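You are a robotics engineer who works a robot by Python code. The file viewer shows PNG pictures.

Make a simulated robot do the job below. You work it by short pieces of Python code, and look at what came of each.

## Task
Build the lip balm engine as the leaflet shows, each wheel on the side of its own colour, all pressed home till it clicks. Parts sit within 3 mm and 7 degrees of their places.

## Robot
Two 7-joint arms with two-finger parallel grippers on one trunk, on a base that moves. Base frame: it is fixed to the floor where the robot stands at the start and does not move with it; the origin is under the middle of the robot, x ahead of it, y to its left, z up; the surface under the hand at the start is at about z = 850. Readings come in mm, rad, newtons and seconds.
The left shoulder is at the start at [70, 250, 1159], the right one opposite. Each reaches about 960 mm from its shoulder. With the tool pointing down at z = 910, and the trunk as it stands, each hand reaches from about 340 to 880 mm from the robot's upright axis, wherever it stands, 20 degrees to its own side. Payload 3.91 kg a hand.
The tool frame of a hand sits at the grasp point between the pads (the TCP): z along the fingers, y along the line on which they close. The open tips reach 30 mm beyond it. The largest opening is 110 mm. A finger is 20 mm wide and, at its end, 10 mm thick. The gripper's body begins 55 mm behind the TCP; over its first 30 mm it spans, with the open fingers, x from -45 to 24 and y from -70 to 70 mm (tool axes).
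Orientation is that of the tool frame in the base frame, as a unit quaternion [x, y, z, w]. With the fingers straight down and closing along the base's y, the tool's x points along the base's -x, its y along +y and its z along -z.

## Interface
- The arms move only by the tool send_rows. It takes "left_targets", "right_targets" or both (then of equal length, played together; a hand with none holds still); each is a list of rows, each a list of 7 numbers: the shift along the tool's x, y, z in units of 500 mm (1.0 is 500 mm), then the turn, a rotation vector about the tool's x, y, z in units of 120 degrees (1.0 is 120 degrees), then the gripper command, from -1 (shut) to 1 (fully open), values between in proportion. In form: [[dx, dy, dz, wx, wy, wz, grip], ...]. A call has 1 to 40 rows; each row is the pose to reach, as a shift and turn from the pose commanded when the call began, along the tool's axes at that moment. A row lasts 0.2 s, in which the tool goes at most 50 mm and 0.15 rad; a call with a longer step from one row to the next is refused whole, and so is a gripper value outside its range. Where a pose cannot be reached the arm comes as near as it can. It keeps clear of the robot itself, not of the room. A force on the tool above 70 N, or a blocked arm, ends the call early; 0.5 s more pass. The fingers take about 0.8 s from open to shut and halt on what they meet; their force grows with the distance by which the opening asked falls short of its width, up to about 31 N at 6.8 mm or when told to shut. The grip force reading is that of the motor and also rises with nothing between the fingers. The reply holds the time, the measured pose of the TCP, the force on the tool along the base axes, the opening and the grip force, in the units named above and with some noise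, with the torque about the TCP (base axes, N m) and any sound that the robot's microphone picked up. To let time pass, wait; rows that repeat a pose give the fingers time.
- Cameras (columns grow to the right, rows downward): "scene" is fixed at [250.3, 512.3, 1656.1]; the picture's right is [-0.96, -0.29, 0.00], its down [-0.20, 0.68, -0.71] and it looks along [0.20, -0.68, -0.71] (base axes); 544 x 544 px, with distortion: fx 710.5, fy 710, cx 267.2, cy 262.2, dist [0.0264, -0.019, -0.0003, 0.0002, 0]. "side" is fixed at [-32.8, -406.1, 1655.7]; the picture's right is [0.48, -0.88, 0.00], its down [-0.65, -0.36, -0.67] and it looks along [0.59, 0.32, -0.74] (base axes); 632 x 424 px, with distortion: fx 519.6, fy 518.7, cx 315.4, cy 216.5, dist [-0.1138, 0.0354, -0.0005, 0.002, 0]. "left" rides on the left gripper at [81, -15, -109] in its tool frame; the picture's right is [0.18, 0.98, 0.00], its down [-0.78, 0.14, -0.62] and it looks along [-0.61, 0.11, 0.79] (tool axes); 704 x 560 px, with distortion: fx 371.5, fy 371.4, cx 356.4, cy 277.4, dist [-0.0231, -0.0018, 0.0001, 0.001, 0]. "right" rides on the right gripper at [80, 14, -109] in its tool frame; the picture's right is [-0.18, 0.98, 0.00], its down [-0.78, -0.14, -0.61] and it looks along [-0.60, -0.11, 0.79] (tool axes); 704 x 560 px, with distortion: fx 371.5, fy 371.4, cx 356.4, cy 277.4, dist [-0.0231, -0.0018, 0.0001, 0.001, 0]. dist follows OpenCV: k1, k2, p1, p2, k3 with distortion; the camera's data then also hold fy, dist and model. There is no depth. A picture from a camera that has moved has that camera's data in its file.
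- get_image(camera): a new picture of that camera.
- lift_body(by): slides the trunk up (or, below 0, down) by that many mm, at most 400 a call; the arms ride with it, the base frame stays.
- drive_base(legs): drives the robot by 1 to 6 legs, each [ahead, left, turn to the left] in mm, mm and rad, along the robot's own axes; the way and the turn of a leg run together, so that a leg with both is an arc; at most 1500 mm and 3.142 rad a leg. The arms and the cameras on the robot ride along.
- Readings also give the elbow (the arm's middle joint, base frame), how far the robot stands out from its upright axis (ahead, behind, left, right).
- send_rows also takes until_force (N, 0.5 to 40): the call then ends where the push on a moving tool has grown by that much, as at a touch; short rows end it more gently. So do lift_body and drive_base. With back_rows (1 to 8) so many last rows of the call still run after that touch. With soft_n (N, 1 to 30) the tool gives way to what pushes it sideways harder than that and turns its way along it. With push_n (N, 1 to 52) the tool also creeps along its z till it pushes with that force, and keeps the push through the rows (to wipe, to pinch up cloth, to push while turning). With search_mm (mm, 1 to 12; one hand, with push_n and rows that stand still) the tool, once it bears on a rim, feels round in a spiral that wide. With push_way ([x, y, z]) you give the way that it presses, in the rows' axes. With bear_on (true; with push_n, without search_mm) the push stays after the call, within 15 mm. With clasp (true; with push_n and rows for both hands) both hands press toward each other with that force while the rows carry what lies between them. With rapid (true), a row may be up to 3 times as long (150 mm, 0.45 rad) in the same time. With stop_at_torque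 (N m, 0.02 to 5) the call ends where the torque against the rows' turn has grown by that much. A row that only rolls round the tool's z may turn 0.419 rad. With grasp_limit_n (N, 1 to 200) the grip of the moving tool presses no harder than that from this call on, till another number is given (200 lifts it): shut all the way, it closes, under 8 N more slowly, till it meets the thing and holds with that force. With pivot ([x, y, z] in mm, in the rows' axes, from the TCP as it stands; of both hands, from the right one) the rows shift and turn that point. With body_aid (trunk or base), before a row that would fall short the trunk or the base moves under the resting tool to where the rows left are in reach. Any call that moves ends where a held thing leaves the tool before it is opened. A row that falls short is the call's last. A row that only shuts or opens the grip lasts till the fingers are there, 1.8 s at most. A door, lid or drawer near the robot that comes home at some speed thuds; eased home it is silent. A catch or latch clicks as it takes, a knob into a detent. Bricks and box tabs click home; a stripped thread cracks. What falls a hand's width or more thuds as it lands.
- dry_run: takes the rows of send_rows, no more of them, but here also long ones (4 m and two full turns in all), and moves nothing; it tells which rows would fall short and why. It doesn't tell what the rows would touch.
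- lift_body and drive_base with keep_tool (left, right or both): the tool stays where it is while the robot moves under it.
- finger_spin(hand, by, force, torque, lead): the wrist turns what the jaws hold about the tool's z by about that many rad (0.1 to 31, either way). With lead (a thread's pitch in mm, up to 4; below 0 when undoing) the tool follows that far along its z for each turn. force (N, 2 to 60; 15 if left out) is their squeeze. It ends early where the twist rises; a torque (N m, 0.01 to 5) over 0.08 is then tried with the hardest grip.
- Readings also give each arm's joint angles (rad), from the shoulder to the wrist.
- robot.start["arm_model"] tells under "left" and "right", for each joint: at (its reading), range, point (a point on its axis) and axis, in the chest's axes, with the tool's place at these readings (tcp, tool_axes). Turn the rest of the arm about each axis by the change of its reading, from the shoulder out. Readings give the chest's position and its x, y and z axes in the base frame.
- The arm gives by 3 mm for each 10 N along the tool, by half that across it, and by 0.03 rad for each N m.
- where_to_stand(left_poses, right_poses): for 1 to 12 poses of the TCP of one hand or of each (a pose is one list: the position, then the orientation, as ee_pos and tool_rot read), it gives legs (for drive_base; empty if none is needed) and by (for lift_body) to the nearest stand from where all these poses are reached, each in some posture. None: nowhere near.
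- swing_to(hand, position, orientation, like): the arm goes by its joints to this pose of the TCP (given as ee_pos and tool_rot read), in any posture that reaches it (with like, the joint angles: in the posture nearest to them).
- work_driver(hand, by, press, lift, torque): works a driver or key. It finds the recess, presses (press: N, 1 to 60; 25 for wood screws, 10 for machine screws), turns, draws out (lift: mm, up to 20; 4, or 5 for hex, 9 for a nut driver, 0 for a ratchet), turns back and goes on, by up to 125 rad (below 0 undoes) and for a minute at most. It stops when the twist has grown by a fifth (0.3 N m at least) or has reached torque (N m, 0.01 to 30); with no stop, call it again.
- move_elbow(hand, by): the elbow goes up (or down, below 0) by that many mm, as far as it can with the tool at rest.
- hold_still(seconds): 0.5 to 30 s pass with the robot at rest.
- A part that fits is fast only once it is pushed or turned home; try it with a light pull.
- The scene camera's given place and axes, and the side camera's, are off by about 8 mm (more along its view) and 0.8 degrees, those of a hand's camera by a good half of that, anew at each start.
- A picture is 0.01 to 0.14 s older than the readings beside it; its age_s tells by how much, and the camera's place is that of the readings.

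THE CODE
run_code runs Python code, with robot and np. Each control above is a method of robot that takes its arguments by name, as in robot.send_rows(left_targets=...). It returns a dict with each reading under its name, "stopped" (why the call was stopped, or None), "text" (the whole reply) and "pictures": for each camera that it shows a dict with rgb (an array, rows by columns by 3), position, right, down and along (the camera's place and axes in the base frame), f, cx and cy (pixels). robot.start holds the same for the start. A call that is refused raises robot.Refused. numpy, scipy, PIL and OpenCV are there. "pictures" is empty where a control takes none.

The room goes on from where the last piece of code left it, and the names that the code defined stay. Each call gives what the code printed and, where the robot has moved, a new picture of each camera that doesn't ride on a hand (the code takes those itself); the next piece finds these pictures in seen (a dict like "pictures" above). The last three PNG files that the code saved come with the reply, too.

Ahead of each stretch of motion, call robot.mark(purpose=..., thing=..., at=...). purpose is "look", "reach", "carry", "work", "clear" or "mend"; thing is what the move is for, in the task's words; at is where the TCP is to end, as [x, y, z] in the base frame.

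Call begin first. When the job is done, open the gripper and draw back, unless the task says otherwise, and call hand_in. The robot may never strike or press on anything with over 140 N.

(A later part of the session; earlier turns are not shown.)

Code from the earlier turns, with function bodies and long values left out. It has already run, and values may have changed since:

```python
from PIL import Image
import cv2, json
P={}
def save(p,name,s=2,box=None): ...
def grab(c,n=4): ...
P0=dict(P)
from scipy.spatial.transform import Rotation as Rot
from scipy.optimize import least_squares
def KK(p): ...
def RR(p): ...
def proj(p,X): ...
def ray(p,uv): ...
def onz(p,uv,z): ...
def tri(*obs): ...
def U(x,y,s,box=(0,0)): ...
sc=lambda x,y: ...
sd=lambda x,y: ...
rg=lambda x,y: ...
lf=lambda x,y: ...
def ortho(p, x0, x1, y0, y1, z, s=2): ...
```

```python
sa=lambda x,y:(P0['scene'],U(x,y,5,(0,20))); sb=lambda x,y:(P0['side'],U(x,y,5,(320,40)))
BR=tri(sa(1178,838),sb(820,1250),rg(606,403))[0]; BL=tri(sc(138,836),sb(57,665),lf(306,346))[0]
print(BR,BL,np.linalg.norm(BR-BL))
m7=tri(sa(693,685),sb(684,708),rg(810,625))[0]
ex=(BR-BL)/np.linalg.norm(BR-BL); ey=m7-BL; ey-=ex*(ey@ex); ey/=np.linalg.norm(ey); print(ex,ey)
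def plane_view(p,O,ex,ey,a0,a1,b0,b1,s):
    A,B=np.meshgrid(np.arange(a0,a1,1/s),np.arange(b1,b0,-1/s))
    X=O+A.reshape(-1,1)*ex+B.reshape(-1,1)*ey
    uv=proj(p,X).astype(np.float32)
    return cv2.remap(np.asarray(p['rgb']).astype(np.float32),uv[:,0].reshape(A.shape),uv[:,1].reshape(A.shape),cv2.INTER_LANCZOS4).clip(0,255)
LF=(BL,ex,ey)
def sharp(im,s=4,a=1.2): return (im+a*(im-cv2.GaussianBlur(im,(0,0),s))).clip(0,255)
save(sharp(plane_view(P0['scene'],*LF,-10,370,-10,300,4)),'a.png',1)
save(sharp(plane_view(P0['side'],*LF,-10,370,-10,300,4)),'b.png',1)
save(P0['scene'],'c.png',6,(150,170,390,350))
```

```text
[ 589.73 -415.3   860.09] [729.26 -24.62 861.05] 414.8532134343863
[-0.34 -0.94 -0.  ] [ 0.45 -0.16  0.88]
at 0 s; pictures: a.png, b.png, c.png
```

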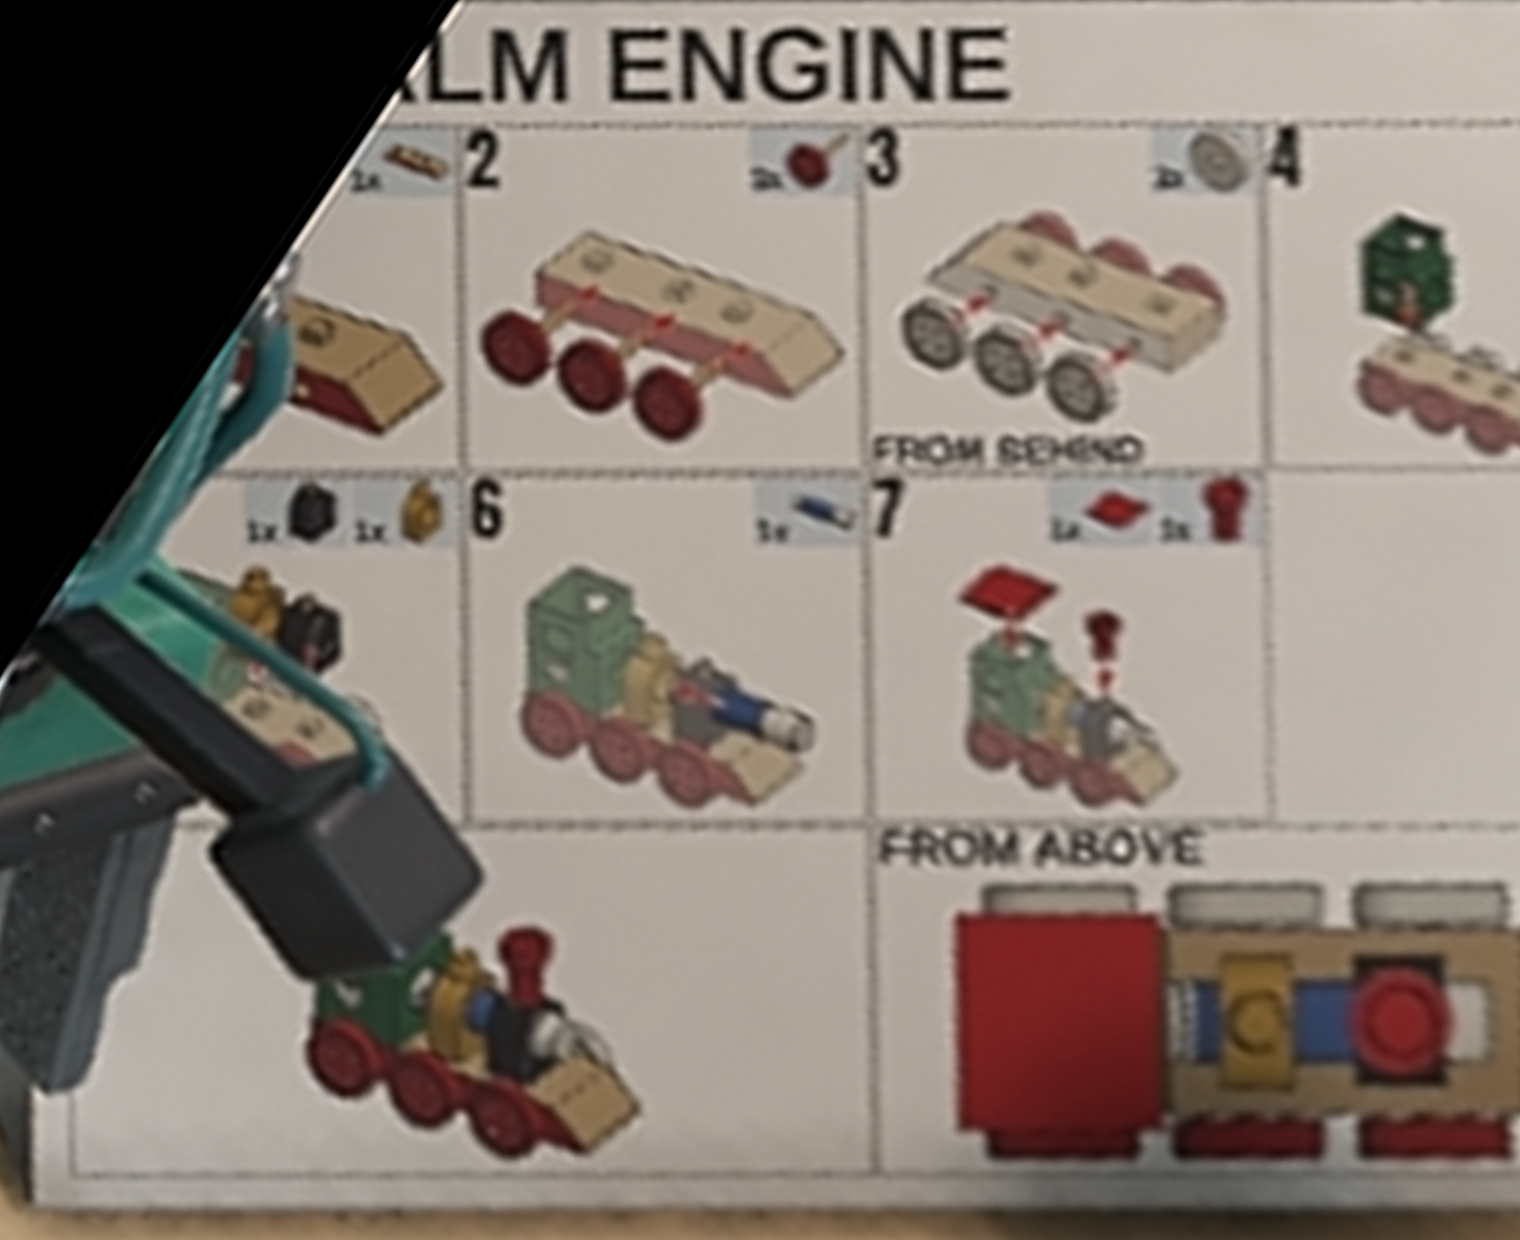

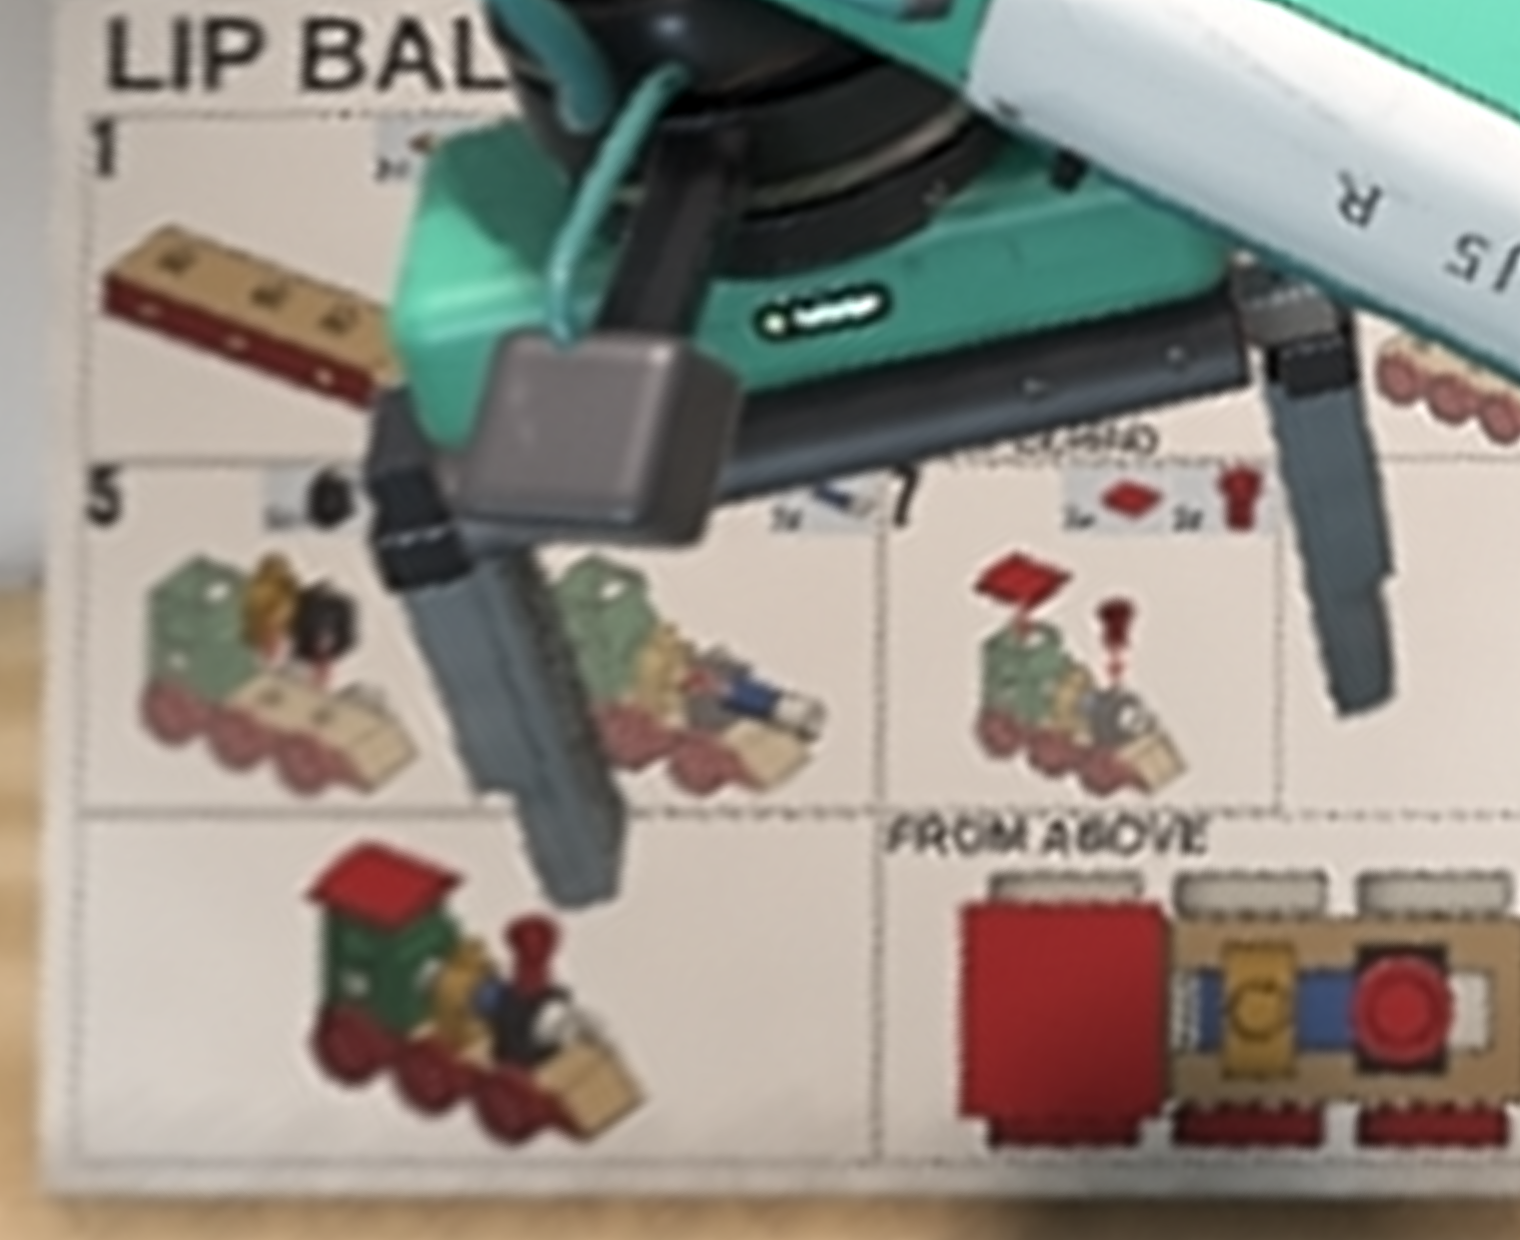

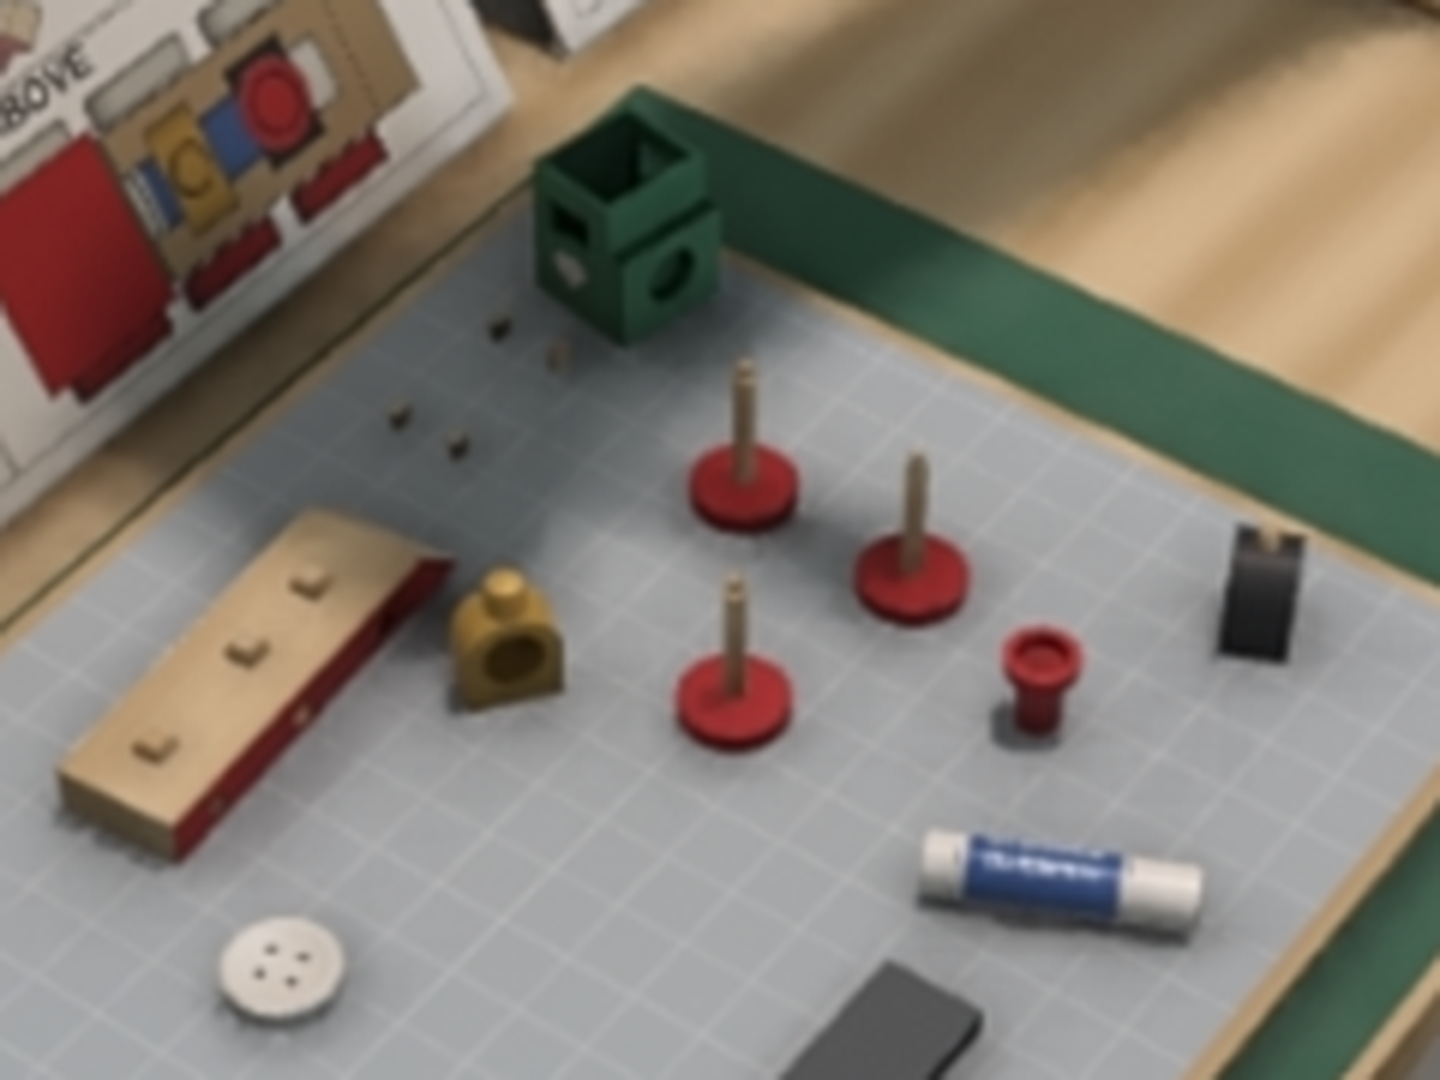

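```python
from scipy.ndimage import map_coordinates
def Rz(a): return Rot.from_euler('z',a,degrees=True).as_matrix()
def Rx(a): return Rot.from_euler('x',a,degrees=True).as_matrix()
def Ry(a): return Rot.from_euler('y',a,degrees=True).as_matrix()
NR=tri(sc(1025,694),)[0] if False else onz(P0['scene'],U(1025,694,2.5),860)
FR=tri(sd(1333,594),rg(637,368))[0]; print(NR,FR)
MO=np.array([494.,-103.,860.]); MR=Rz(-19.5)
for c,n in [('scene','a'),('side','b'),('right','c')]:
    im=plane_view(P0[c],MO,-MR[:,1],MR[:,0],-260,260,-190,190,2.5).astype(np.uint8).copy()
    for a in range(-240,241,40):
        for b in range(-160,161,40):
            cv2.circle(im,(int((a+260)*2.5),int((190-b)*2.5)),2,(255,0,255),-1)
    save(im,n+'.png',1)
```

```text
[ 257.53 -283.38  860.  ] [ 578.78 -388.72  845.92]
at 0 s; pictures: a.png, b.png, c.png
```

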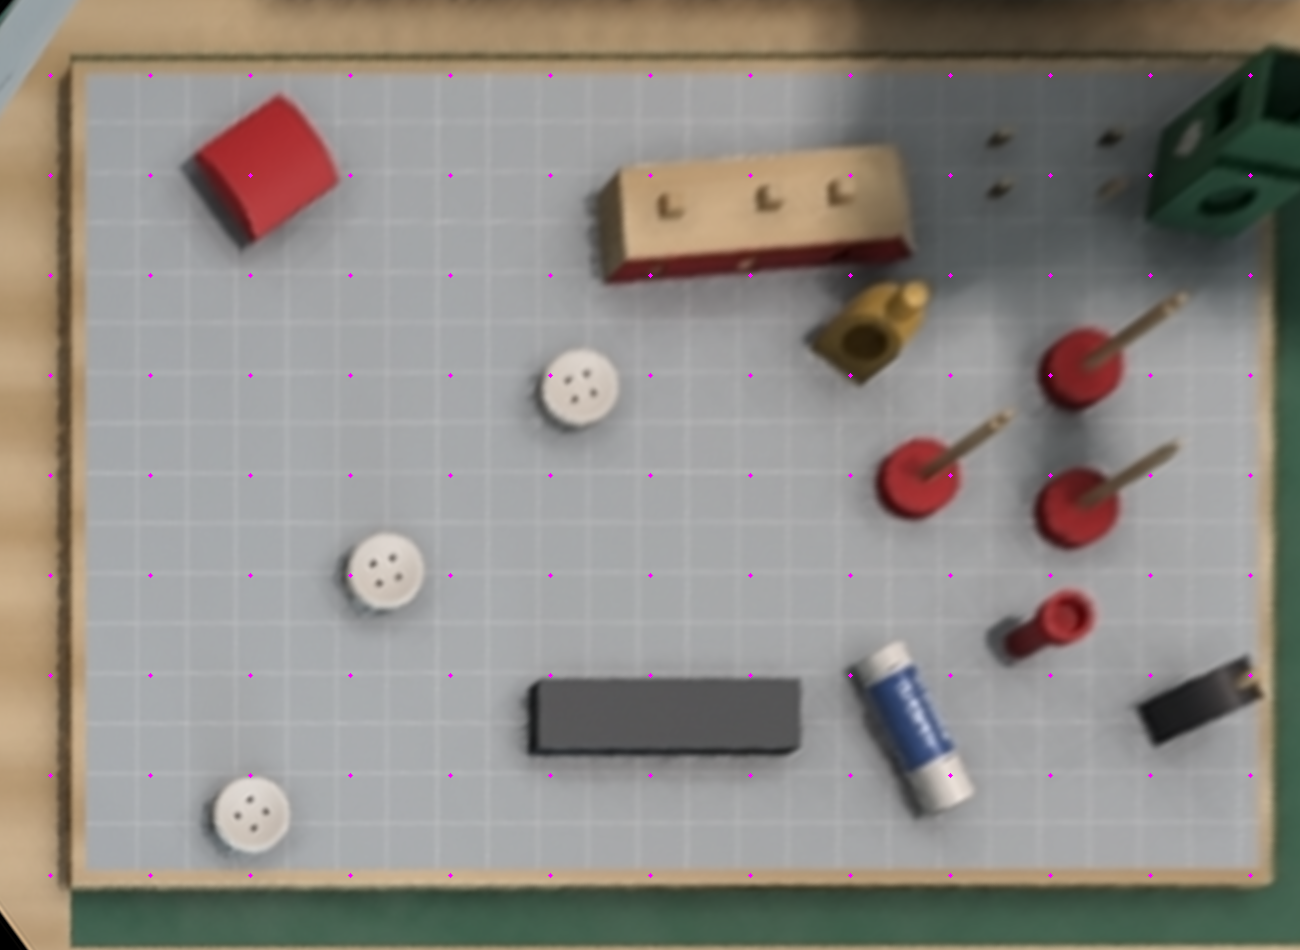

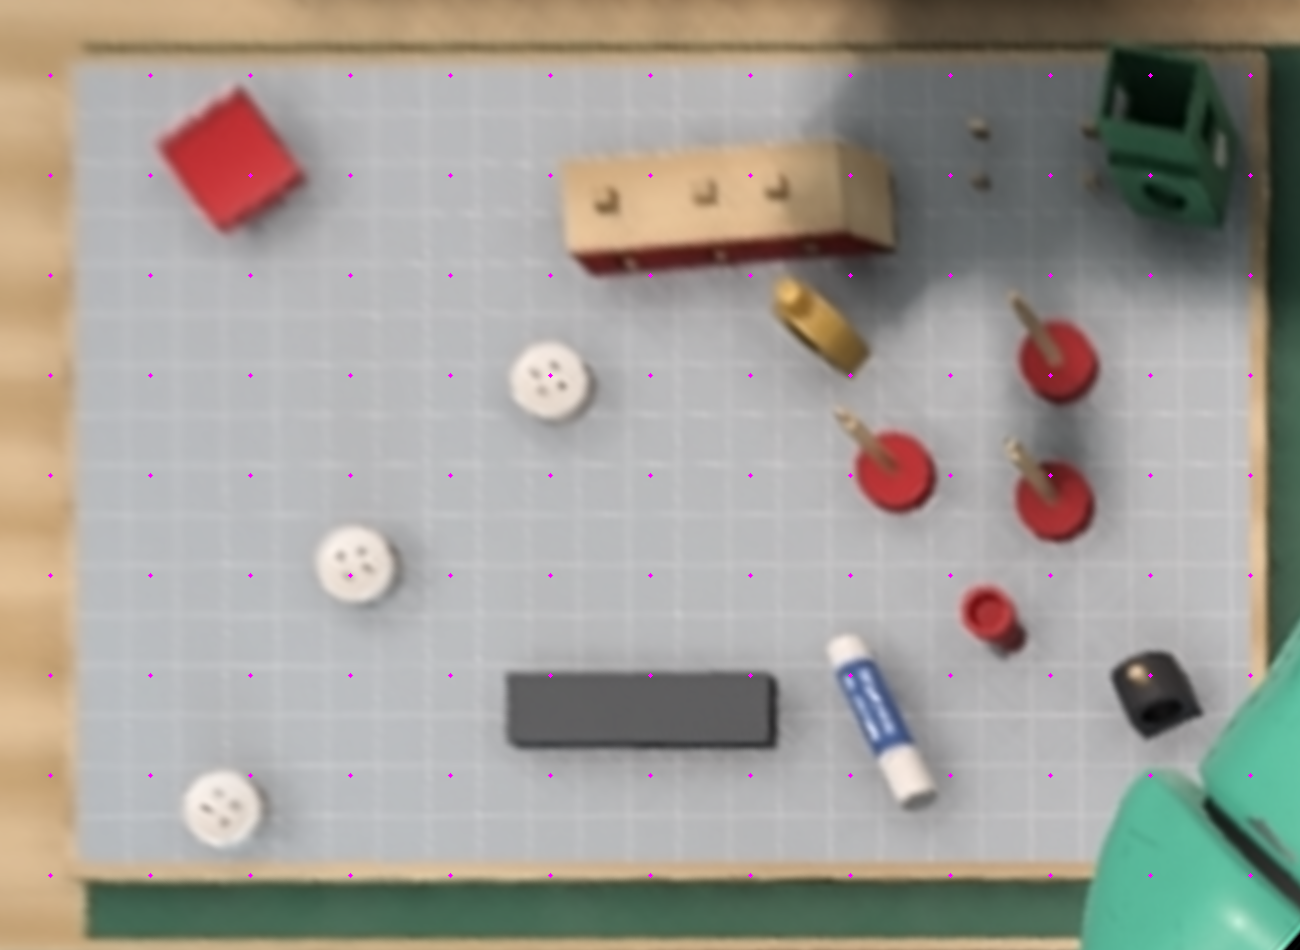

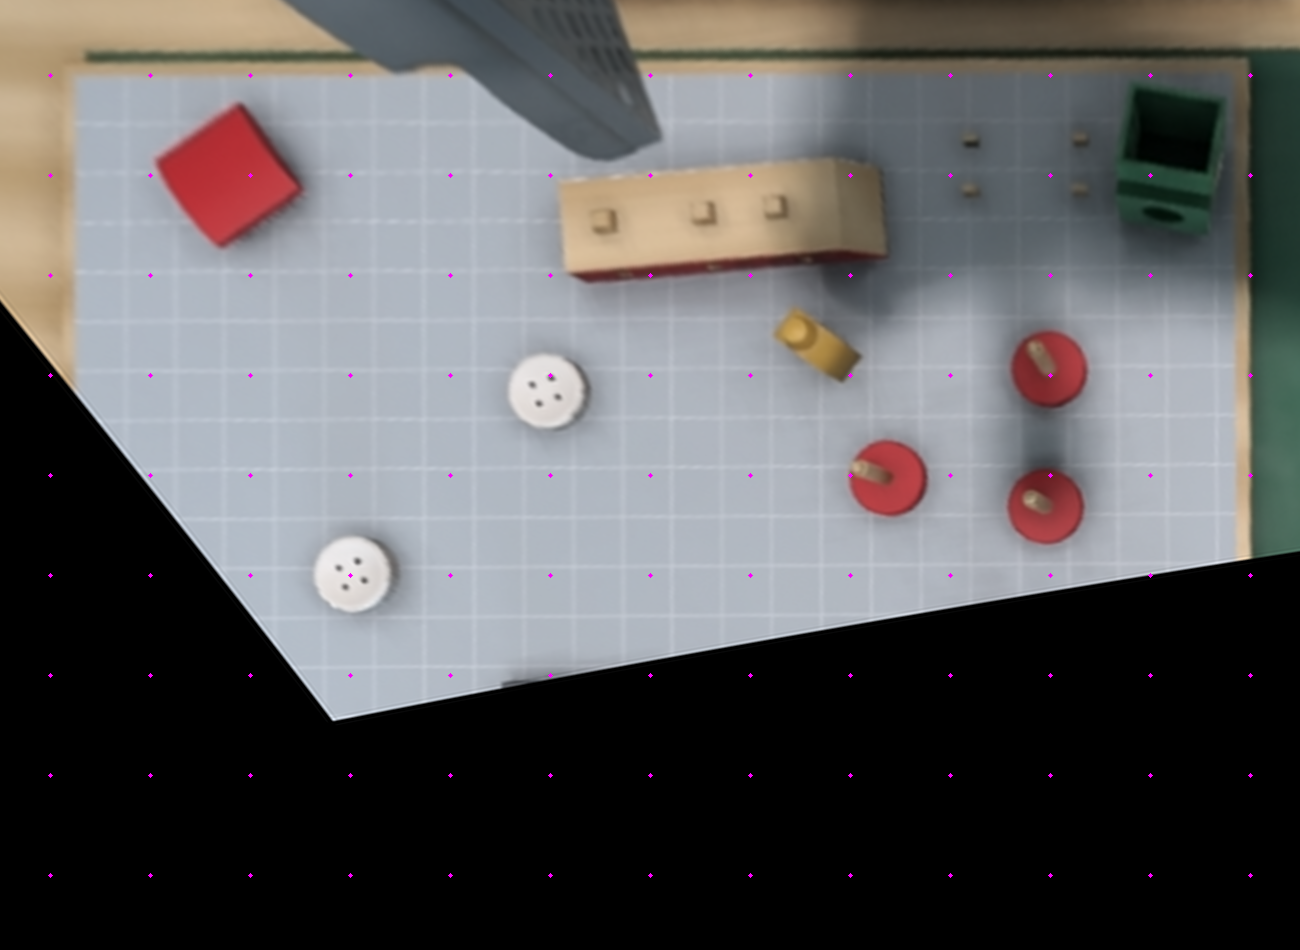

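```python
def withpose(p,R,t):
    q=dict(p); q['right'],q['down'],q['along']=R; q['position']=np.array(t,float); return q
def tomat(p,shift=(0,0,0)):
    return withpose(p,RR(p)@MR,MR.T@(p['position']-MO)+np.array(shift))
def gridfit(q,wins=(7,4,2.5,2),verbose=True):
    rgb=np.asarray(q['rgb'],float); g=np.log(rgb.mean(2)+5); H,W=g.shape
    pts=[];nr=[]
    for X in np.arange(-140,141,20):
        for Y in np.arange(-240,220,20):
            for o in (6,10,14): pts.append([X,Y+o,0]);nr.append([1,0,0])
    for Y in np.arange(-240,201,20):
        for X in np.arange(-160,160,20):
            for o in (6,10,14): pts.append([X+o,Y,0]);nr.append([0,1,0])
    pts=np.array(pts,float);nr=np.array(nr,float);tg=nr[:,[1,0,2]]
    from scipy.ndimage import gaussian_filter1d
    for w in wins:
        dep=(pts-q['position'])@q['along']; Xc=(pts-q['position'])@RR(q).T
        uv=proj(q,pts); ok=(dep>20)&(np.hypot(Xc[:,0],Xc[:,1])<1.4*dep)&(uv[:,0]>6)&(uv[:,0]<W-7)&(uv[:,1]>6)&(uv[:,1]<H-7)
        p_,n_,t_=pts[ok],nr[ok],tg[ok]
        st=0.125; s=np.arange(-w-3,w+3.01,st); prof=0
        for a in (-1.5,-.75,0,.75,1.5):
            u=proj(q,(p_[:,None]+s[None,:,None]*n_[:,None]+a*t_[:,None]).reshape(-1,3))
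            prof=prof+map_coordinates(g,[u[:,1],u[:,0]],order=1,mode='nearest').reshape(len(p_),-1)/5
        pr=gaussian_filter1d(prof,4,axis=1); k=20
        rid=pr[:,k:-k]-np.maximum(pr[:,:-2*k],pr[:,2*k:]); rid2=pr[:,k:-k]-(pr[:,:-2*k]+pr[:,2*k:])/2
        i=rid.argmax(1); ar=np.arange(len(i)); amp=rid[ar,i]
        m=np.abs(np.arange(rid.shape[1])[None]-i[:,None])<=5
        i=np.where(m,rid2,-9).argmax(1).clip(1,rid.shape[1]-2)
        a,b,c=rid2[ar,i-1],rid2[ar,i],rid2[ar,i+1]
        off=s[k:-k][i]+st*np.clip(.5*(a-c)/(a-2*b+c-1e-12),-1,1)
        ob=proj(q,p_+off[:,None]*n_)
        col=np.stack([map_coordinates(rgb[...,j],[ob[:,1],ob[:,0]],order=1,mode='nearest') for j in range(3)],1)
        good=(amp>0.012)&(np.ptp(prof,axis=1)<0.3)&(np.ptp(col,axis=1)/(col.mean(1)+1)<0.25)&(col.mean(1)>70)&(np.abs(off)<w)&(col[:,2]>col[:,0]-6)
        ob=ob[good];pp=p_[good];nn=n_[good]
        dn=ray(q,ob)@RR(q).T; R0=RR(q);t0=q['position']; dist=np.linalg.norm(pp-t0,axis=1)
        def res(x):
            R=Rot.from_rotvec(x[:3]/300).as_matrix()@R0; t=t0+x[3:]; d=dn@R
            X=t+d*(-t[2]/d[:,2])[:,None]; return ((X-pp)*nn).sum(1)*q['f']/dist
        so=least_squares(res,np.zeros(6),loss='cauchy',f_scale=(w/5*q['f']/np.median(dist) if w>3 else 0.3))
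        q=withpose(q,Rot.from_rotvec(so.x[:3]/300).as_matrix()@R0,t0+so.x[3:])
    q['n']=len(ob); q['med']=np.median(np.abs(so.fun))
    if verbose: print('grid n',len(ob),'med px %.3f'%q['med'],'inl %.2f'%(np.abs(so.fun)<.5).mean(),q['position'])
    return q
G0={}
for c,sh in [('scene',(-1,-4,0)),('side',(-4.4,-8.4,0)),('right',(-3,-11,4)),('left',(-3,-9,3))]:
    G0[c]=gridfit(tomat(P0[c],sh))
    R=RR(P0[c]).T@RR(G0[c]); print(c,'mat origin',P0[c]['position']-R@G0[c]['position'],Rot.from_matrix(R).as_euler('xyz',degrees=True))
```

```text
grid n 1321 med px 0.068 inl 0.99 [-434.05  491.05  797.1 ]
scene mat origin [496.62 -97.87 861.17] [ -0.15  -0.11 -19.47]
grid n 767 med px 0.079 inl 1.00 [-397.82 -466.69  794.58]
side mat origin [499.33 -97.24 862.7 ] [  0.1   -0.11 -19.4 ]
grid n 1011 med px 0.066 inl 1.00 [ -51.07 -231.4   466.54]
right mat origin [501.89 -91.66 855.5 ] [  0.29   0.41 -19.17]
grid n 266 med px 0.042 inl 1.00 [-36.7  253.66 363.81]
left mat origin [ 495.27 -100.21  856.92] [ -0.29   0.09 -19.59]
at 0 s; pictures: none, as the robot has not moved
```

```python
MO=np.array([498.3,-96.7,858.]); MR=Rz(-19.42)
s6=lambda x,y:(G0['scene'],U(x,y,6,(150,170))); sd=lambda x,y:(G0['side'],U(x,y,4.5,(170,160))); r4=lambda x,y:(G0['right'],U(x,y,4,(300,0))); sc=lambda x,y:(G0['scene'],U(x,y,2.5));lf=lambda x,y:(G0['left'],U(x,y,2))
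for n,o in dict(w1=[s6(282,965),sd(632,357),r4(1063,467)],w2=[sc(503,980),sd(393,341),r4(1449,246)],w3=[sc(584,1150),sd(145,384)],
  peg1=[s6(158,739),sd(784,301),r4(897,673)],peg2=[s6(250,646),sd(850,347),r4(775,663)],peg3=[s6(313,578),sd(901,381),r4(687,657)],
  c_rear_top_red=[s6(176,822),sd(727,311),r4(965,617)],c_rear_top_wh=[s6(57,768),sd(781,266),r4(926,728)],c_rear_bot_red=[s6(178,862),sd(728,332),r4(950,602)],c_front_red=[s6(453,560),sd(940,478),r4(568,571)],
  ax1=[s6(736,578),sd(793,536),r4(697,272)],ax2=[s6(745,362),sd(992,576),r4(407,413)],ax3=[s6(919,457),sd(888,654),r4(464,176)],
  rw1=[s6(734,697),sd(789,596),r4(662,248)],rw2=[s6(744,483),sd(981,634),r4(394,378)],rw3=[s6(912,573),sd(880,713),r4(447,156)],
  chim=[s6(1043,654),sd(750,736)],blk=[s6(1272,535),sd(814,877)],gold=[s6(506,583),sd(841,441),r4(713,490)],
  cab1=[s6(537,163),sd(1176,542),r4(217,729)],cab2=[s6(610,205),sd(1231,588),r4(248,630)],
  roof=[sc(227,895),sd(595,116),r4(1284,792),lf(341,208)]).items():
    print(n,*tri(*o))
def zoom(q,X,half,size=700,segs=None,pts=None,sh=True):
    c=proj(q,X)[0]; h=half*q['f']/((np.array(X)-q['position'])@q['along']); s=size/(2*h)
    M=np.array([[s,0,size/2-s*c[0]],[0,s,size/2-s*c[1]]])
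    im=cv2.warpAffine(np.asarray(q['rgb']).astype(np.float32),M,(size,size),flags=cv2.INTER_CUBIC).clip(0,255).astype(np.uint8)
    for S in (segs or []):
        u=proj(q,S)@M[:,:2].T+M[:,2]; cv2.polylines(im,[(u*16).astype(np.int32)],False,(0,255,255),1,cv2.LINE_AA,4)
    if pts is not None:
        for u in np.atleast_2d(pts)@M[:,:2].T+M[:,2]: cv2.circle(im,tuple((u*16).astype(int)),24,(255,0,255),-1,cv2.LINE_AA,4)
    ZM.append((q,M)); return im
ZM=[]
def zp(i,x,y):
    q,M=ZM[i]; return q,((x-M[0,2])/M[0,0],(y-M[1,2])/M[1,1])
def T(R=np.eye(3),t=(0,0,0)):
    A=np.eye(4);A[:3,:3]=R;A[:3,3]=t;return A
inv=np.linalg.inv
def ap(A,X): return np.asarray(X,float)@A[:3,:3].T+A[:3,3]
def circ(c,r,ax=2,n=36):
    a=np.linspace(0,2*np.pi,n+1); o=np.zeros((n+1,3)); i,j=[(1,2),(0,2),(0,1)][ax]; o[:,i]=r*np.cos(a);o[:,j]=r*np.sin(a); return o+np.array(c)
def box(x0,x1,y0,y1,z0,z1):
    r=lambda z:np.array([[x0,y0,z],[x1,y0,z],[x1,y1,z],[x0,y1,z],[x0,y0,z]],float)
    return [r(z0),r(z1)]+[np.array([r(z0)[i],r(z1)[i]]) for i in range(4)]
CH=dict(x0=-17,x1=92,x2=106,h=16,h2=3,w=18,az=8,ax=[0,37,74],px=[0,39,67],ph=5,pw=4)
def chassis(c=None):
    c=c or CH; pr=lambda y:np.array([[c['x0'],y,0],[c['x2'],y,0],[c['x2'],y,c['h2']],[c['x1'],y,c['h']],[c['x0'],y,c['h']],[c['x0'],y,0]],float)
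    S=[pr(-c['w']),pr(c['w'])]+[np.array([pr(-c['w'])[i],pr(c['w'])[i]]) for i in range(5)]
    for x in c['ax']: S+=[circ([x,-c['w'],c['az']],3.2,1),circ([x,c['w'],c['az']],3.2,1)]
    for x in c['px']: S+=box(x-c['pw'],x+c['pw'],-c['pw'],c['pw'],c['h'],c['h']+c['ph'])
    return S
pg=tri(s6(158,739),sd(784,301),r4(897,673))[0]
Tc=T(Rz(-85.2),[pg[0],pg[1],0])
mv=lambda A,S:[ap(A,s) for s in S]
for c,n in [('scene','a'),('side','b'),('right','c')]: save(zoom(G0[c],ap(Tc,[45,0,8]),72,1000,mv(Tc,chassis())),n+'.png',1)
```

```text
w1 [29.71 26.93  7.2 ] [0.03 0.04 0.03]
w2 [-42.69 103.85   7.26] [0.09 0.15 0.09]
w3 [-138.72  156.83    7.12] [0.06 0.06]
peg1 [92.94 -2.07 20.85] [0.17 0.2  0.18]
peg2 [ 96.08 -40.13  20.16] [0.48 0.34 0.24]
peg3 [ 98.68 -67.92  20.28] [0.52 0.39 0.15]
c_rear_top_red [73.87 13.3  16.32] [0.26 0.56 0.34]
c_rear_top_wh [109.83  16.97  16.14] [0.23 0.44 0.63]
c_rear_bot_red [74.49 13.79  1.58] [0.21 0.88 0.83]
c_front_red [  84.36 -106.97    3.12] [0.09 0.18 0.25]
ax1 [  -5.93 -108.87   48.57] [0.37 0.29 0.34]
ax2 [  37.69 -173.31   49.18] [0.51 0.45 0.27]
ax3 [ -17.2  -171.44   48.26] [0.36 0.22 0.31]
rw1 [  -5.55 -108.3     6.02] [0.03 0.14 0.16]
rw2 [  38.1  -172.91    6.32] [0.3  0.34 0.05]
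rw3 [ -17.24 -171.27    6.23] [0.07 0.15 0.2 ]
chim [ -69.14 -152.29   23.82] [0.13 0.13]
blk [ -97.   -213.73   33.58] [0.77 0.77]
gold [ 46.48 -82.78  37.46] [0.27 0.66 0.54]
cab1 [ 127.1  -207.35   40.93] [ 8.04 16.15  8.3 ]
cab2 [ 114.88 -218.41   27.41] [ 4.52 14.01 16.03]
roof [114.95 151.     8.88] [0.51 0.6  0.6  0.14]
at 0 s; pictures: a.png, b.png, c.png
```

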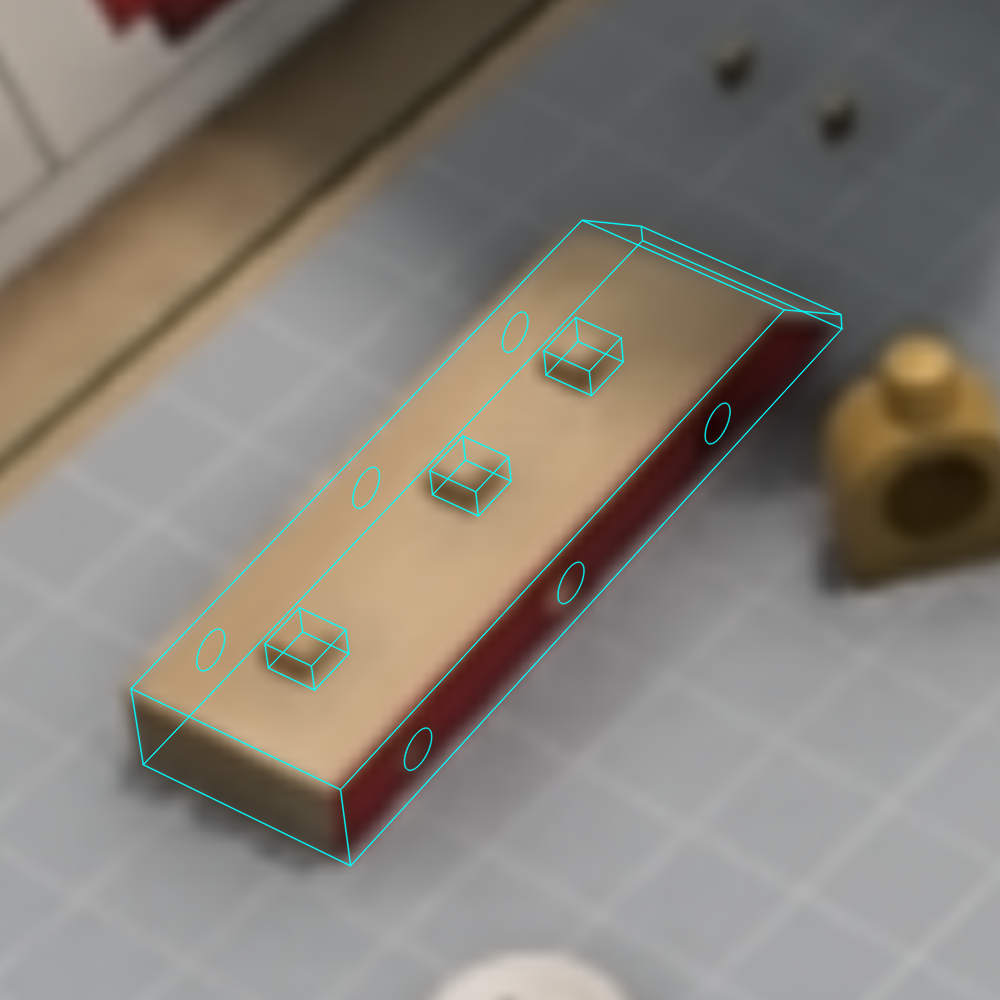

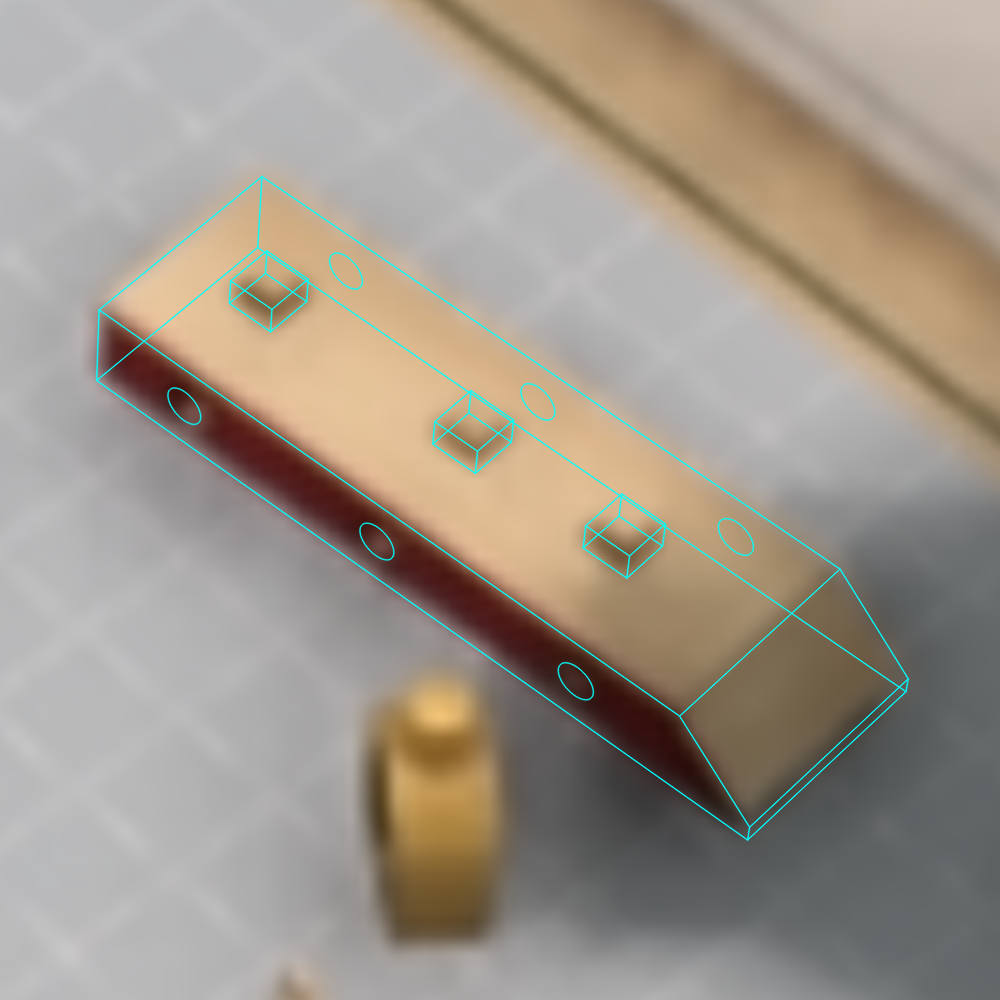

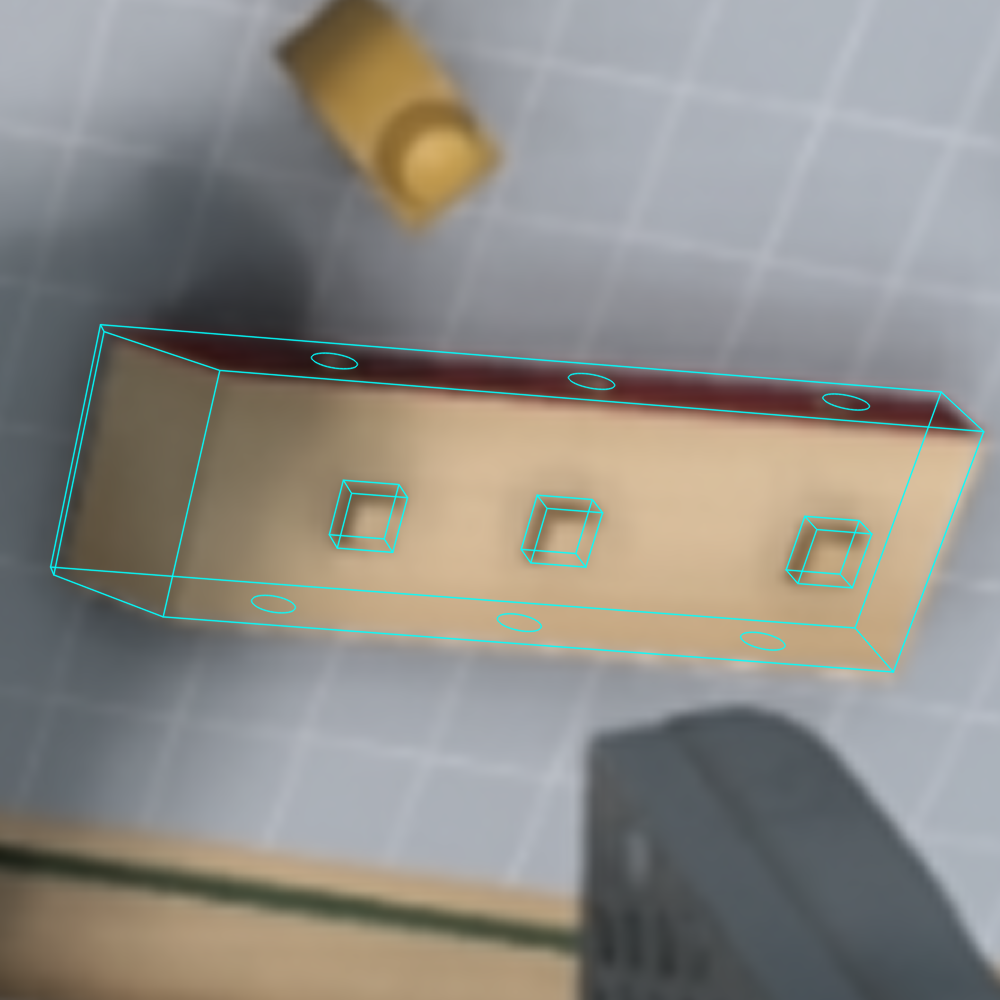

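```python
from scipy.spatial.transform import Slerp
from scipy.ndimage import gaussian_filter1d
TM=T(MR,MO)
def poseof(r,h): return T(Rot.from_quat(r[h+'_tool_rot']).as_matrix(),r[h+'_ee_pos'])
def meanT(Ts): return T(Rot.from_matrix([A[:3,:3] for A in Ts]).mean().as_matrix(),np.mean([A[:3,3] for A in Ts],0))
CUR={}; GRIP={'left':110.,'right':110.}
def grab(c,n=4):
    rs=[robot.get_image(camera=c) for _ in range(n)]; ps=[r['pictures'][c] for r in rs]
    p=dict(ps[-1]); p['rgb']=np.mean([q['rgb'].astype(np.float32) for q in ps],0)
    for k in ['position','right','down','along']: p[k]=np.mean([q[k] for q in ps],0)
    p['rs']=[{k:v for k,v in r.items() if k!='pictures'} for r in rs]
    return p
p=grab('left',10); print(p['rs'][0]['text']); print(p['rs'][0].keys())
if 'left_ee_pos' in p['rs'][0]:
    print(np.array([np.r_[r['left_ee_pos'],np.array(r['left_tool_rot'])*1000] for r in p['rs']]))
```

```text
taken
dict_keys(['stopped', 'text', 'taken'])
at 0 s; pictures: none, as the robot has not moved
```

```python
def grab(c,n=4):
    ps=[robot.get_image(camera=c)['pictures'][c] for _ in range(n)]
    p=dict(ps[-1]); p['rgb']=np.mean([q['rgb'].astype(np.float32) for q in ps],0)
    for k in ['position','right','down','along']: p[k]=np.mean([q[k] for q in ps],0)
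    p['sd']=np.std([np.r_[q['position'],q['along']*1000] for q in ps],0)
    return p
camT=lambda p:T(RR(p).T,p['position'])
HE0={}
for h in ['left','right']:
    p=grab(h,10); print(p['sd'],p['position'])
    HE0[h]=inv(poseof(robot.start,h))@camT(p); print(np.round(HE0[h],4).tolist())
AM=robot.start['arm_model']
def chestT(r): return T(np.array(r['chest axes']).T,r['chest position'])
def fk(h,q,C=None,pts=False):
    m=AM[h]; A=np.eye(4) if C is None else C.copy(); ps=[]
    for i in range(7):
        a=np.array(m['axis'][i]);a/=np.linalg.norm(a);o=np.array(m['point'][i]); ps.append(ap(A,o))
        R=Rot.from_rotvec(a*(q[i]-m['at'][i])).as_matrix(); A=A@T(R,o-R@o)
    A=A@T(np.array(m['tool_axes']).T,m['tcp'])
    return (A,np.array(ps)) if pts else A
def ik(h,Tg,q0,C):
    lo,hi=np.array(AM[h]['range']).T; q0=np.clip(q0,lo+1e-3,hi-1e-3)
    def res(q):
        A=fk(h,q,C); return np.r_[A[:3,3]-Tg[:3,3],200*Rot.from_matrix(A[:3,:3]@Tg[:3,:3].T).as_rotvec(),2*(q-q0)]
    s=least_squares(res,q0,bounds=(lo,hi)); return s.x,np.linalg.norm(s.fun[:6])
LAST=robot.start
def axes(x,z): x=np.array(x,float);z=np.array(z,float); return np.c_[x,np.cross(z,x),z]
DOWN=axes([1,0,0],[0,0,-1])
gL=T(DOWN,[78,0,32.5])                     # left tool in chassis frame
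gR=T(axes([1,0,0],[0,-1,0]),[20.5,15,8])   # right tool in chassis frame
s2=2**-.5
Hc=T(axes([-1,0,0],[0,s2,s2]),[540,-60,990])
C=chestT(LAST)
side=lambda yaw:Rz(yaw)@Rx(90)
RW=[np.array(x) for x in [(38.0,-173.0,0),(-17.2,-171.3,0),(-5.6,-108.4,0)]]
def onwheel(w,ax,yaw,z): return T(side(yaw),w+[0,0,z])@T(t=[-ax,18,-CH['az']])
for h,Ts in [('left',[TM@Tc@T(t=[0,0,80])@gL,TM@Tc@gL,Hc@gL]),('right',[Hc@gR@T(t=[0,0,-70]),Hc@gR,TM@onwheel(RW[0],0,150,60)@gR,TM@onwheel(RW[1],37,120,7)@gR,TM@onwheel(RW[2],74,130,7)@gR])]:
    q=np.array(LAST[h+'_joint angles'])
    for A in Ts:
        q,e=ik(h,A,q,C); print(h,A[:3,3],q,round(e,2),'elbow',fk(h,q,C,True)[1][3])
```

```text
[0. 0. 0. 0. 0. 0.] [ 546.9  152.6 1219.5]
[[0.1798, -0.7739, -0.6072, 80.2064], [0.9837, 0.1402, 0.1126, -14.36], [-0.002, -0.6176, 0.7865, -108.58], [0.0, 0.0, 0.0, 1.0]]
[0. 0. 0. 0. 0. 0.] [ 380.  -296.8 1321.2]
[[-0.1812, -0.7754, -0.6049, 79.6716], [0.9835, -0.1422, -0.1123, 14.2594], [0.0011, -0.6152, 0.7884, -110.4], [0.0, 0.0, 0.0, 1.0]]
left [ 565.58 -205.03  970.5 ] [ 1.41 -0.22 -1.33  1.13 -1.84  1.74 -0.52] 0.04 elbow [ 451.24  142.53 1101.85]
left [ 565.58 -205.03  890.5 ] [ 1.3  -0.22 -1.41  1.1  -1.9   1.64 -0.54] 0.0 elbow [ 443.28  144.22 1061.18]
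left [ 462.    -37.02 1012.98] [ 1.06  0.5  -1.03  2.09 -1.73  1.24 -1.73] 0.05 elbow [388.39 426.17 993.37]
right [ 519.5  -114.45 1055.76] [ 1.39  0.92 -1.27  2.   -1.2   1.08 -2.14] 0.02 elbow [ 325.   -556.26 1120.34]
right [ 519.5   -64.95 1006.26] [ 1.34  0.81 -1.34  1.99 -1.34  0.98 -2.08] 0.01 elbow [ 352.35 -527.19 1098.22]
right [ 463.28 -256.92  951.  ] [ 1.48  1.04 -1.52  2.18 -1.62  1.57 -1.14] 0.03 elbow [ 289.8  -584.32 1141.41]
right [ 428.15 -268.75  898.  ] [ 1.37  1.11 -1.57  2.26 -1.75  1.49 -0.6 ] 0.02 elbow [ 262.97 -598.81 1120.61]
right [ 475.78 -247.16  898.  ] [ 1.39  0.99 -1.57  2.12 -1.73  1.5  -0.79] 0.01 elbow [ 302.54 -573.34 1117.57]
at 0 s; pictures: none, as the robot has not moved
```

```python
CMD={h:poseof(robot.start,h) for h in GRIP}
def path(T0,g0,wps,v=38,w=0.12,smooth=0.0):
    Ts=[T0]+[a for a,_ in wps]; gs=[g0]
    for _,g in wps: gs.append(gs[-1] if g is None else g)
    d=[max(np.linalg.norm(b[:3,3]-a[:3,3])/v,Rot.from_matrix(a[:3,:3].T@b[:3,:3]).magnitude()/w,1e-3) for a,b in zip(Ts,Ts[1:])]
    s=np.r_[0,np.cumsum(d)]; sl=Slerp(s,Rot.from_matrix([a[:3,:3] for a in Ts])); Pp=np.array([a[:3,3] for a in Ts])
    def f(u):
        x=min(u*s[-1],s[-1]); r=min(smooth,x,s[-1]-x); xs=np.linspace(x-r,x+r,9)
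        return T(sl(x).as_matrix(),[np.interp(xs,s,Pp[:,i]).mean() for i in range(3)]),float(np.interp(x,s,gs))
    return f,s[-1]
def row(T0,A,g):
    D=inv(T0)@A; return [float(x) for x in np.r_[D[:3,3]/500,Rot.from_matrix(D[:3,:3]).as_rotvec()/np.radians(120),np.clip(g/55-1,-1,1)]]
def plan(v=38,w=0.12,smooth=0.8,**hands):
    F={h:path(CMD[h],GRIP[h],wp,v,w,smooth) for h,wp in hands.items()}
    L=max(f[1] for f in F.values()); n=int(np.ceil(L+1.0)) if L>.6 else 1
    sp=np.ones(n)
    if n>2: sp[0]=sp[-1]=.5
    us=np.cumsum(sp)/sp.sum()
    return {h:[f[0](u) for u in us] for h,f in F.items()}
def brief(r,hs):
    print('t',r.get('t'),'stopped:',r['stopped'],{k:v for k,v in r.items() if k not in robot.start and k!='pictures'})
    for h in hs:
        A=inv(TM)@poseof(r,h); print(' ',h,'mat',A[:3,3],'F',r[h+'_ft_force'],'Tq',r[h+'_wrist_torque'],'w',r[h+'_width'],'gf',r[h+'_grasp_force'],'err',poseof(r,h)[:3,3]-CMD[h][:3,3],np.degrees(Rot.from_matrix(poseof(r,h)[:3,:3]@CMD[h][:3,:3].T).as_rotvec()))
LOG=[]
def send(pl,dry=False,**kw):
    global LAST
    a={h+'_targets':[row(CMD[h],A,g) for A,g in L] for h,L in pl.items()}
    if dry: print(robot.dry_run(**a)['text']); return
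    r=robot.send_rows(**a,**kw); LAST=r; LOG.append({k:v for k,v in r.items() if k!='pictures'})
    for h,L in pl.items(): CMD[h]=L[-1][0].copy(); GRIP[h]=L[-1][1]
    brief(r,pl.keys())
    if r['stopped'] or 'push_n' in kw or 'soft_n' in kw:
        for h in pl: CMD[h]=poseof(r,h)
    return r
def mark(p,thing,A): robot.mark(purpose=p,thing=thing,at=[float(x) for x in A[:3,3]])
up=lambda A,z:T(t=[0,0,z])@A
A=TM@Tc@gL
pl=plan(left=[(up(A,70),58)]); print(len(pl['left'])); send(pl,dry=True)
mark('reach','chassis',A)
r=send(pl); print(r['text']); print(r['pictures'].keys())
```

```text
12
every row is in reach
t 3.9 stopped: None {"left joints allow a turn about the tool's z of": [2.443, -3.491]}
  left mat [100.84 -78.22 102.3 ] F [-1.1, 0.1, 0.6] Tq [-0.01, -0.03, -0.01] w 57.1 gf 0.1 err [ 1.82  1.03 -0.2 ] [ 0.14 -0.18  0.33]
t: 3.9
left_ee_pos: [567.4, -204.0, 960.3]
left_tool_rot: [-0.614, 0.79, 0.0, 0.002]
left_ft_force: [-1.1, 0.1, 0.6]
left_wrist_torque: [-0.01, -0.03, -0.01]
left_width: 57.1
left_grasp_force: 0.1
left_joint angles: [1.546, -0.188, -1.548, 1.157, -1.611, 1.581, -0.475]
left_elbow: [458.6, 153.8, 1147.2]
right_ee_pos: [459.6, -310.7, 1209.7]
right_tool_rot: [-0.001, 1.0, 0.001, -0.001]
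right_ft_force: [0.1, 0.2, 0.4]
right_wrist_torque: [-0.02, 0.01, 0.02]
right_width: 110.1
right_grasp_force: 0.0
right_joint angles: [1.918, 1.042, -1.297, 1.969, -1.155, 2.012, -2.096]
right_elbow: [272.9, -585.1, 1237.7]
left joints allow a turn about the tool's z of: [2.443, -3.491]
trunk travel left (down, up): [-594.0, 346.0]
robot x, y, heading: [-1.3, 1.8, 0.002]
stands out: [627.0, 290.0, 317.0, 667.0]
chest position: [4.7, -2.9, 1157.9]
chest axes: [[1.0, 0.0, -0.0039], [0.0, 1.0, 0.0021], [0.0039, -0.0021, 1.0]]
dict_keys([])
at 4 s; pictures: scene, side
```

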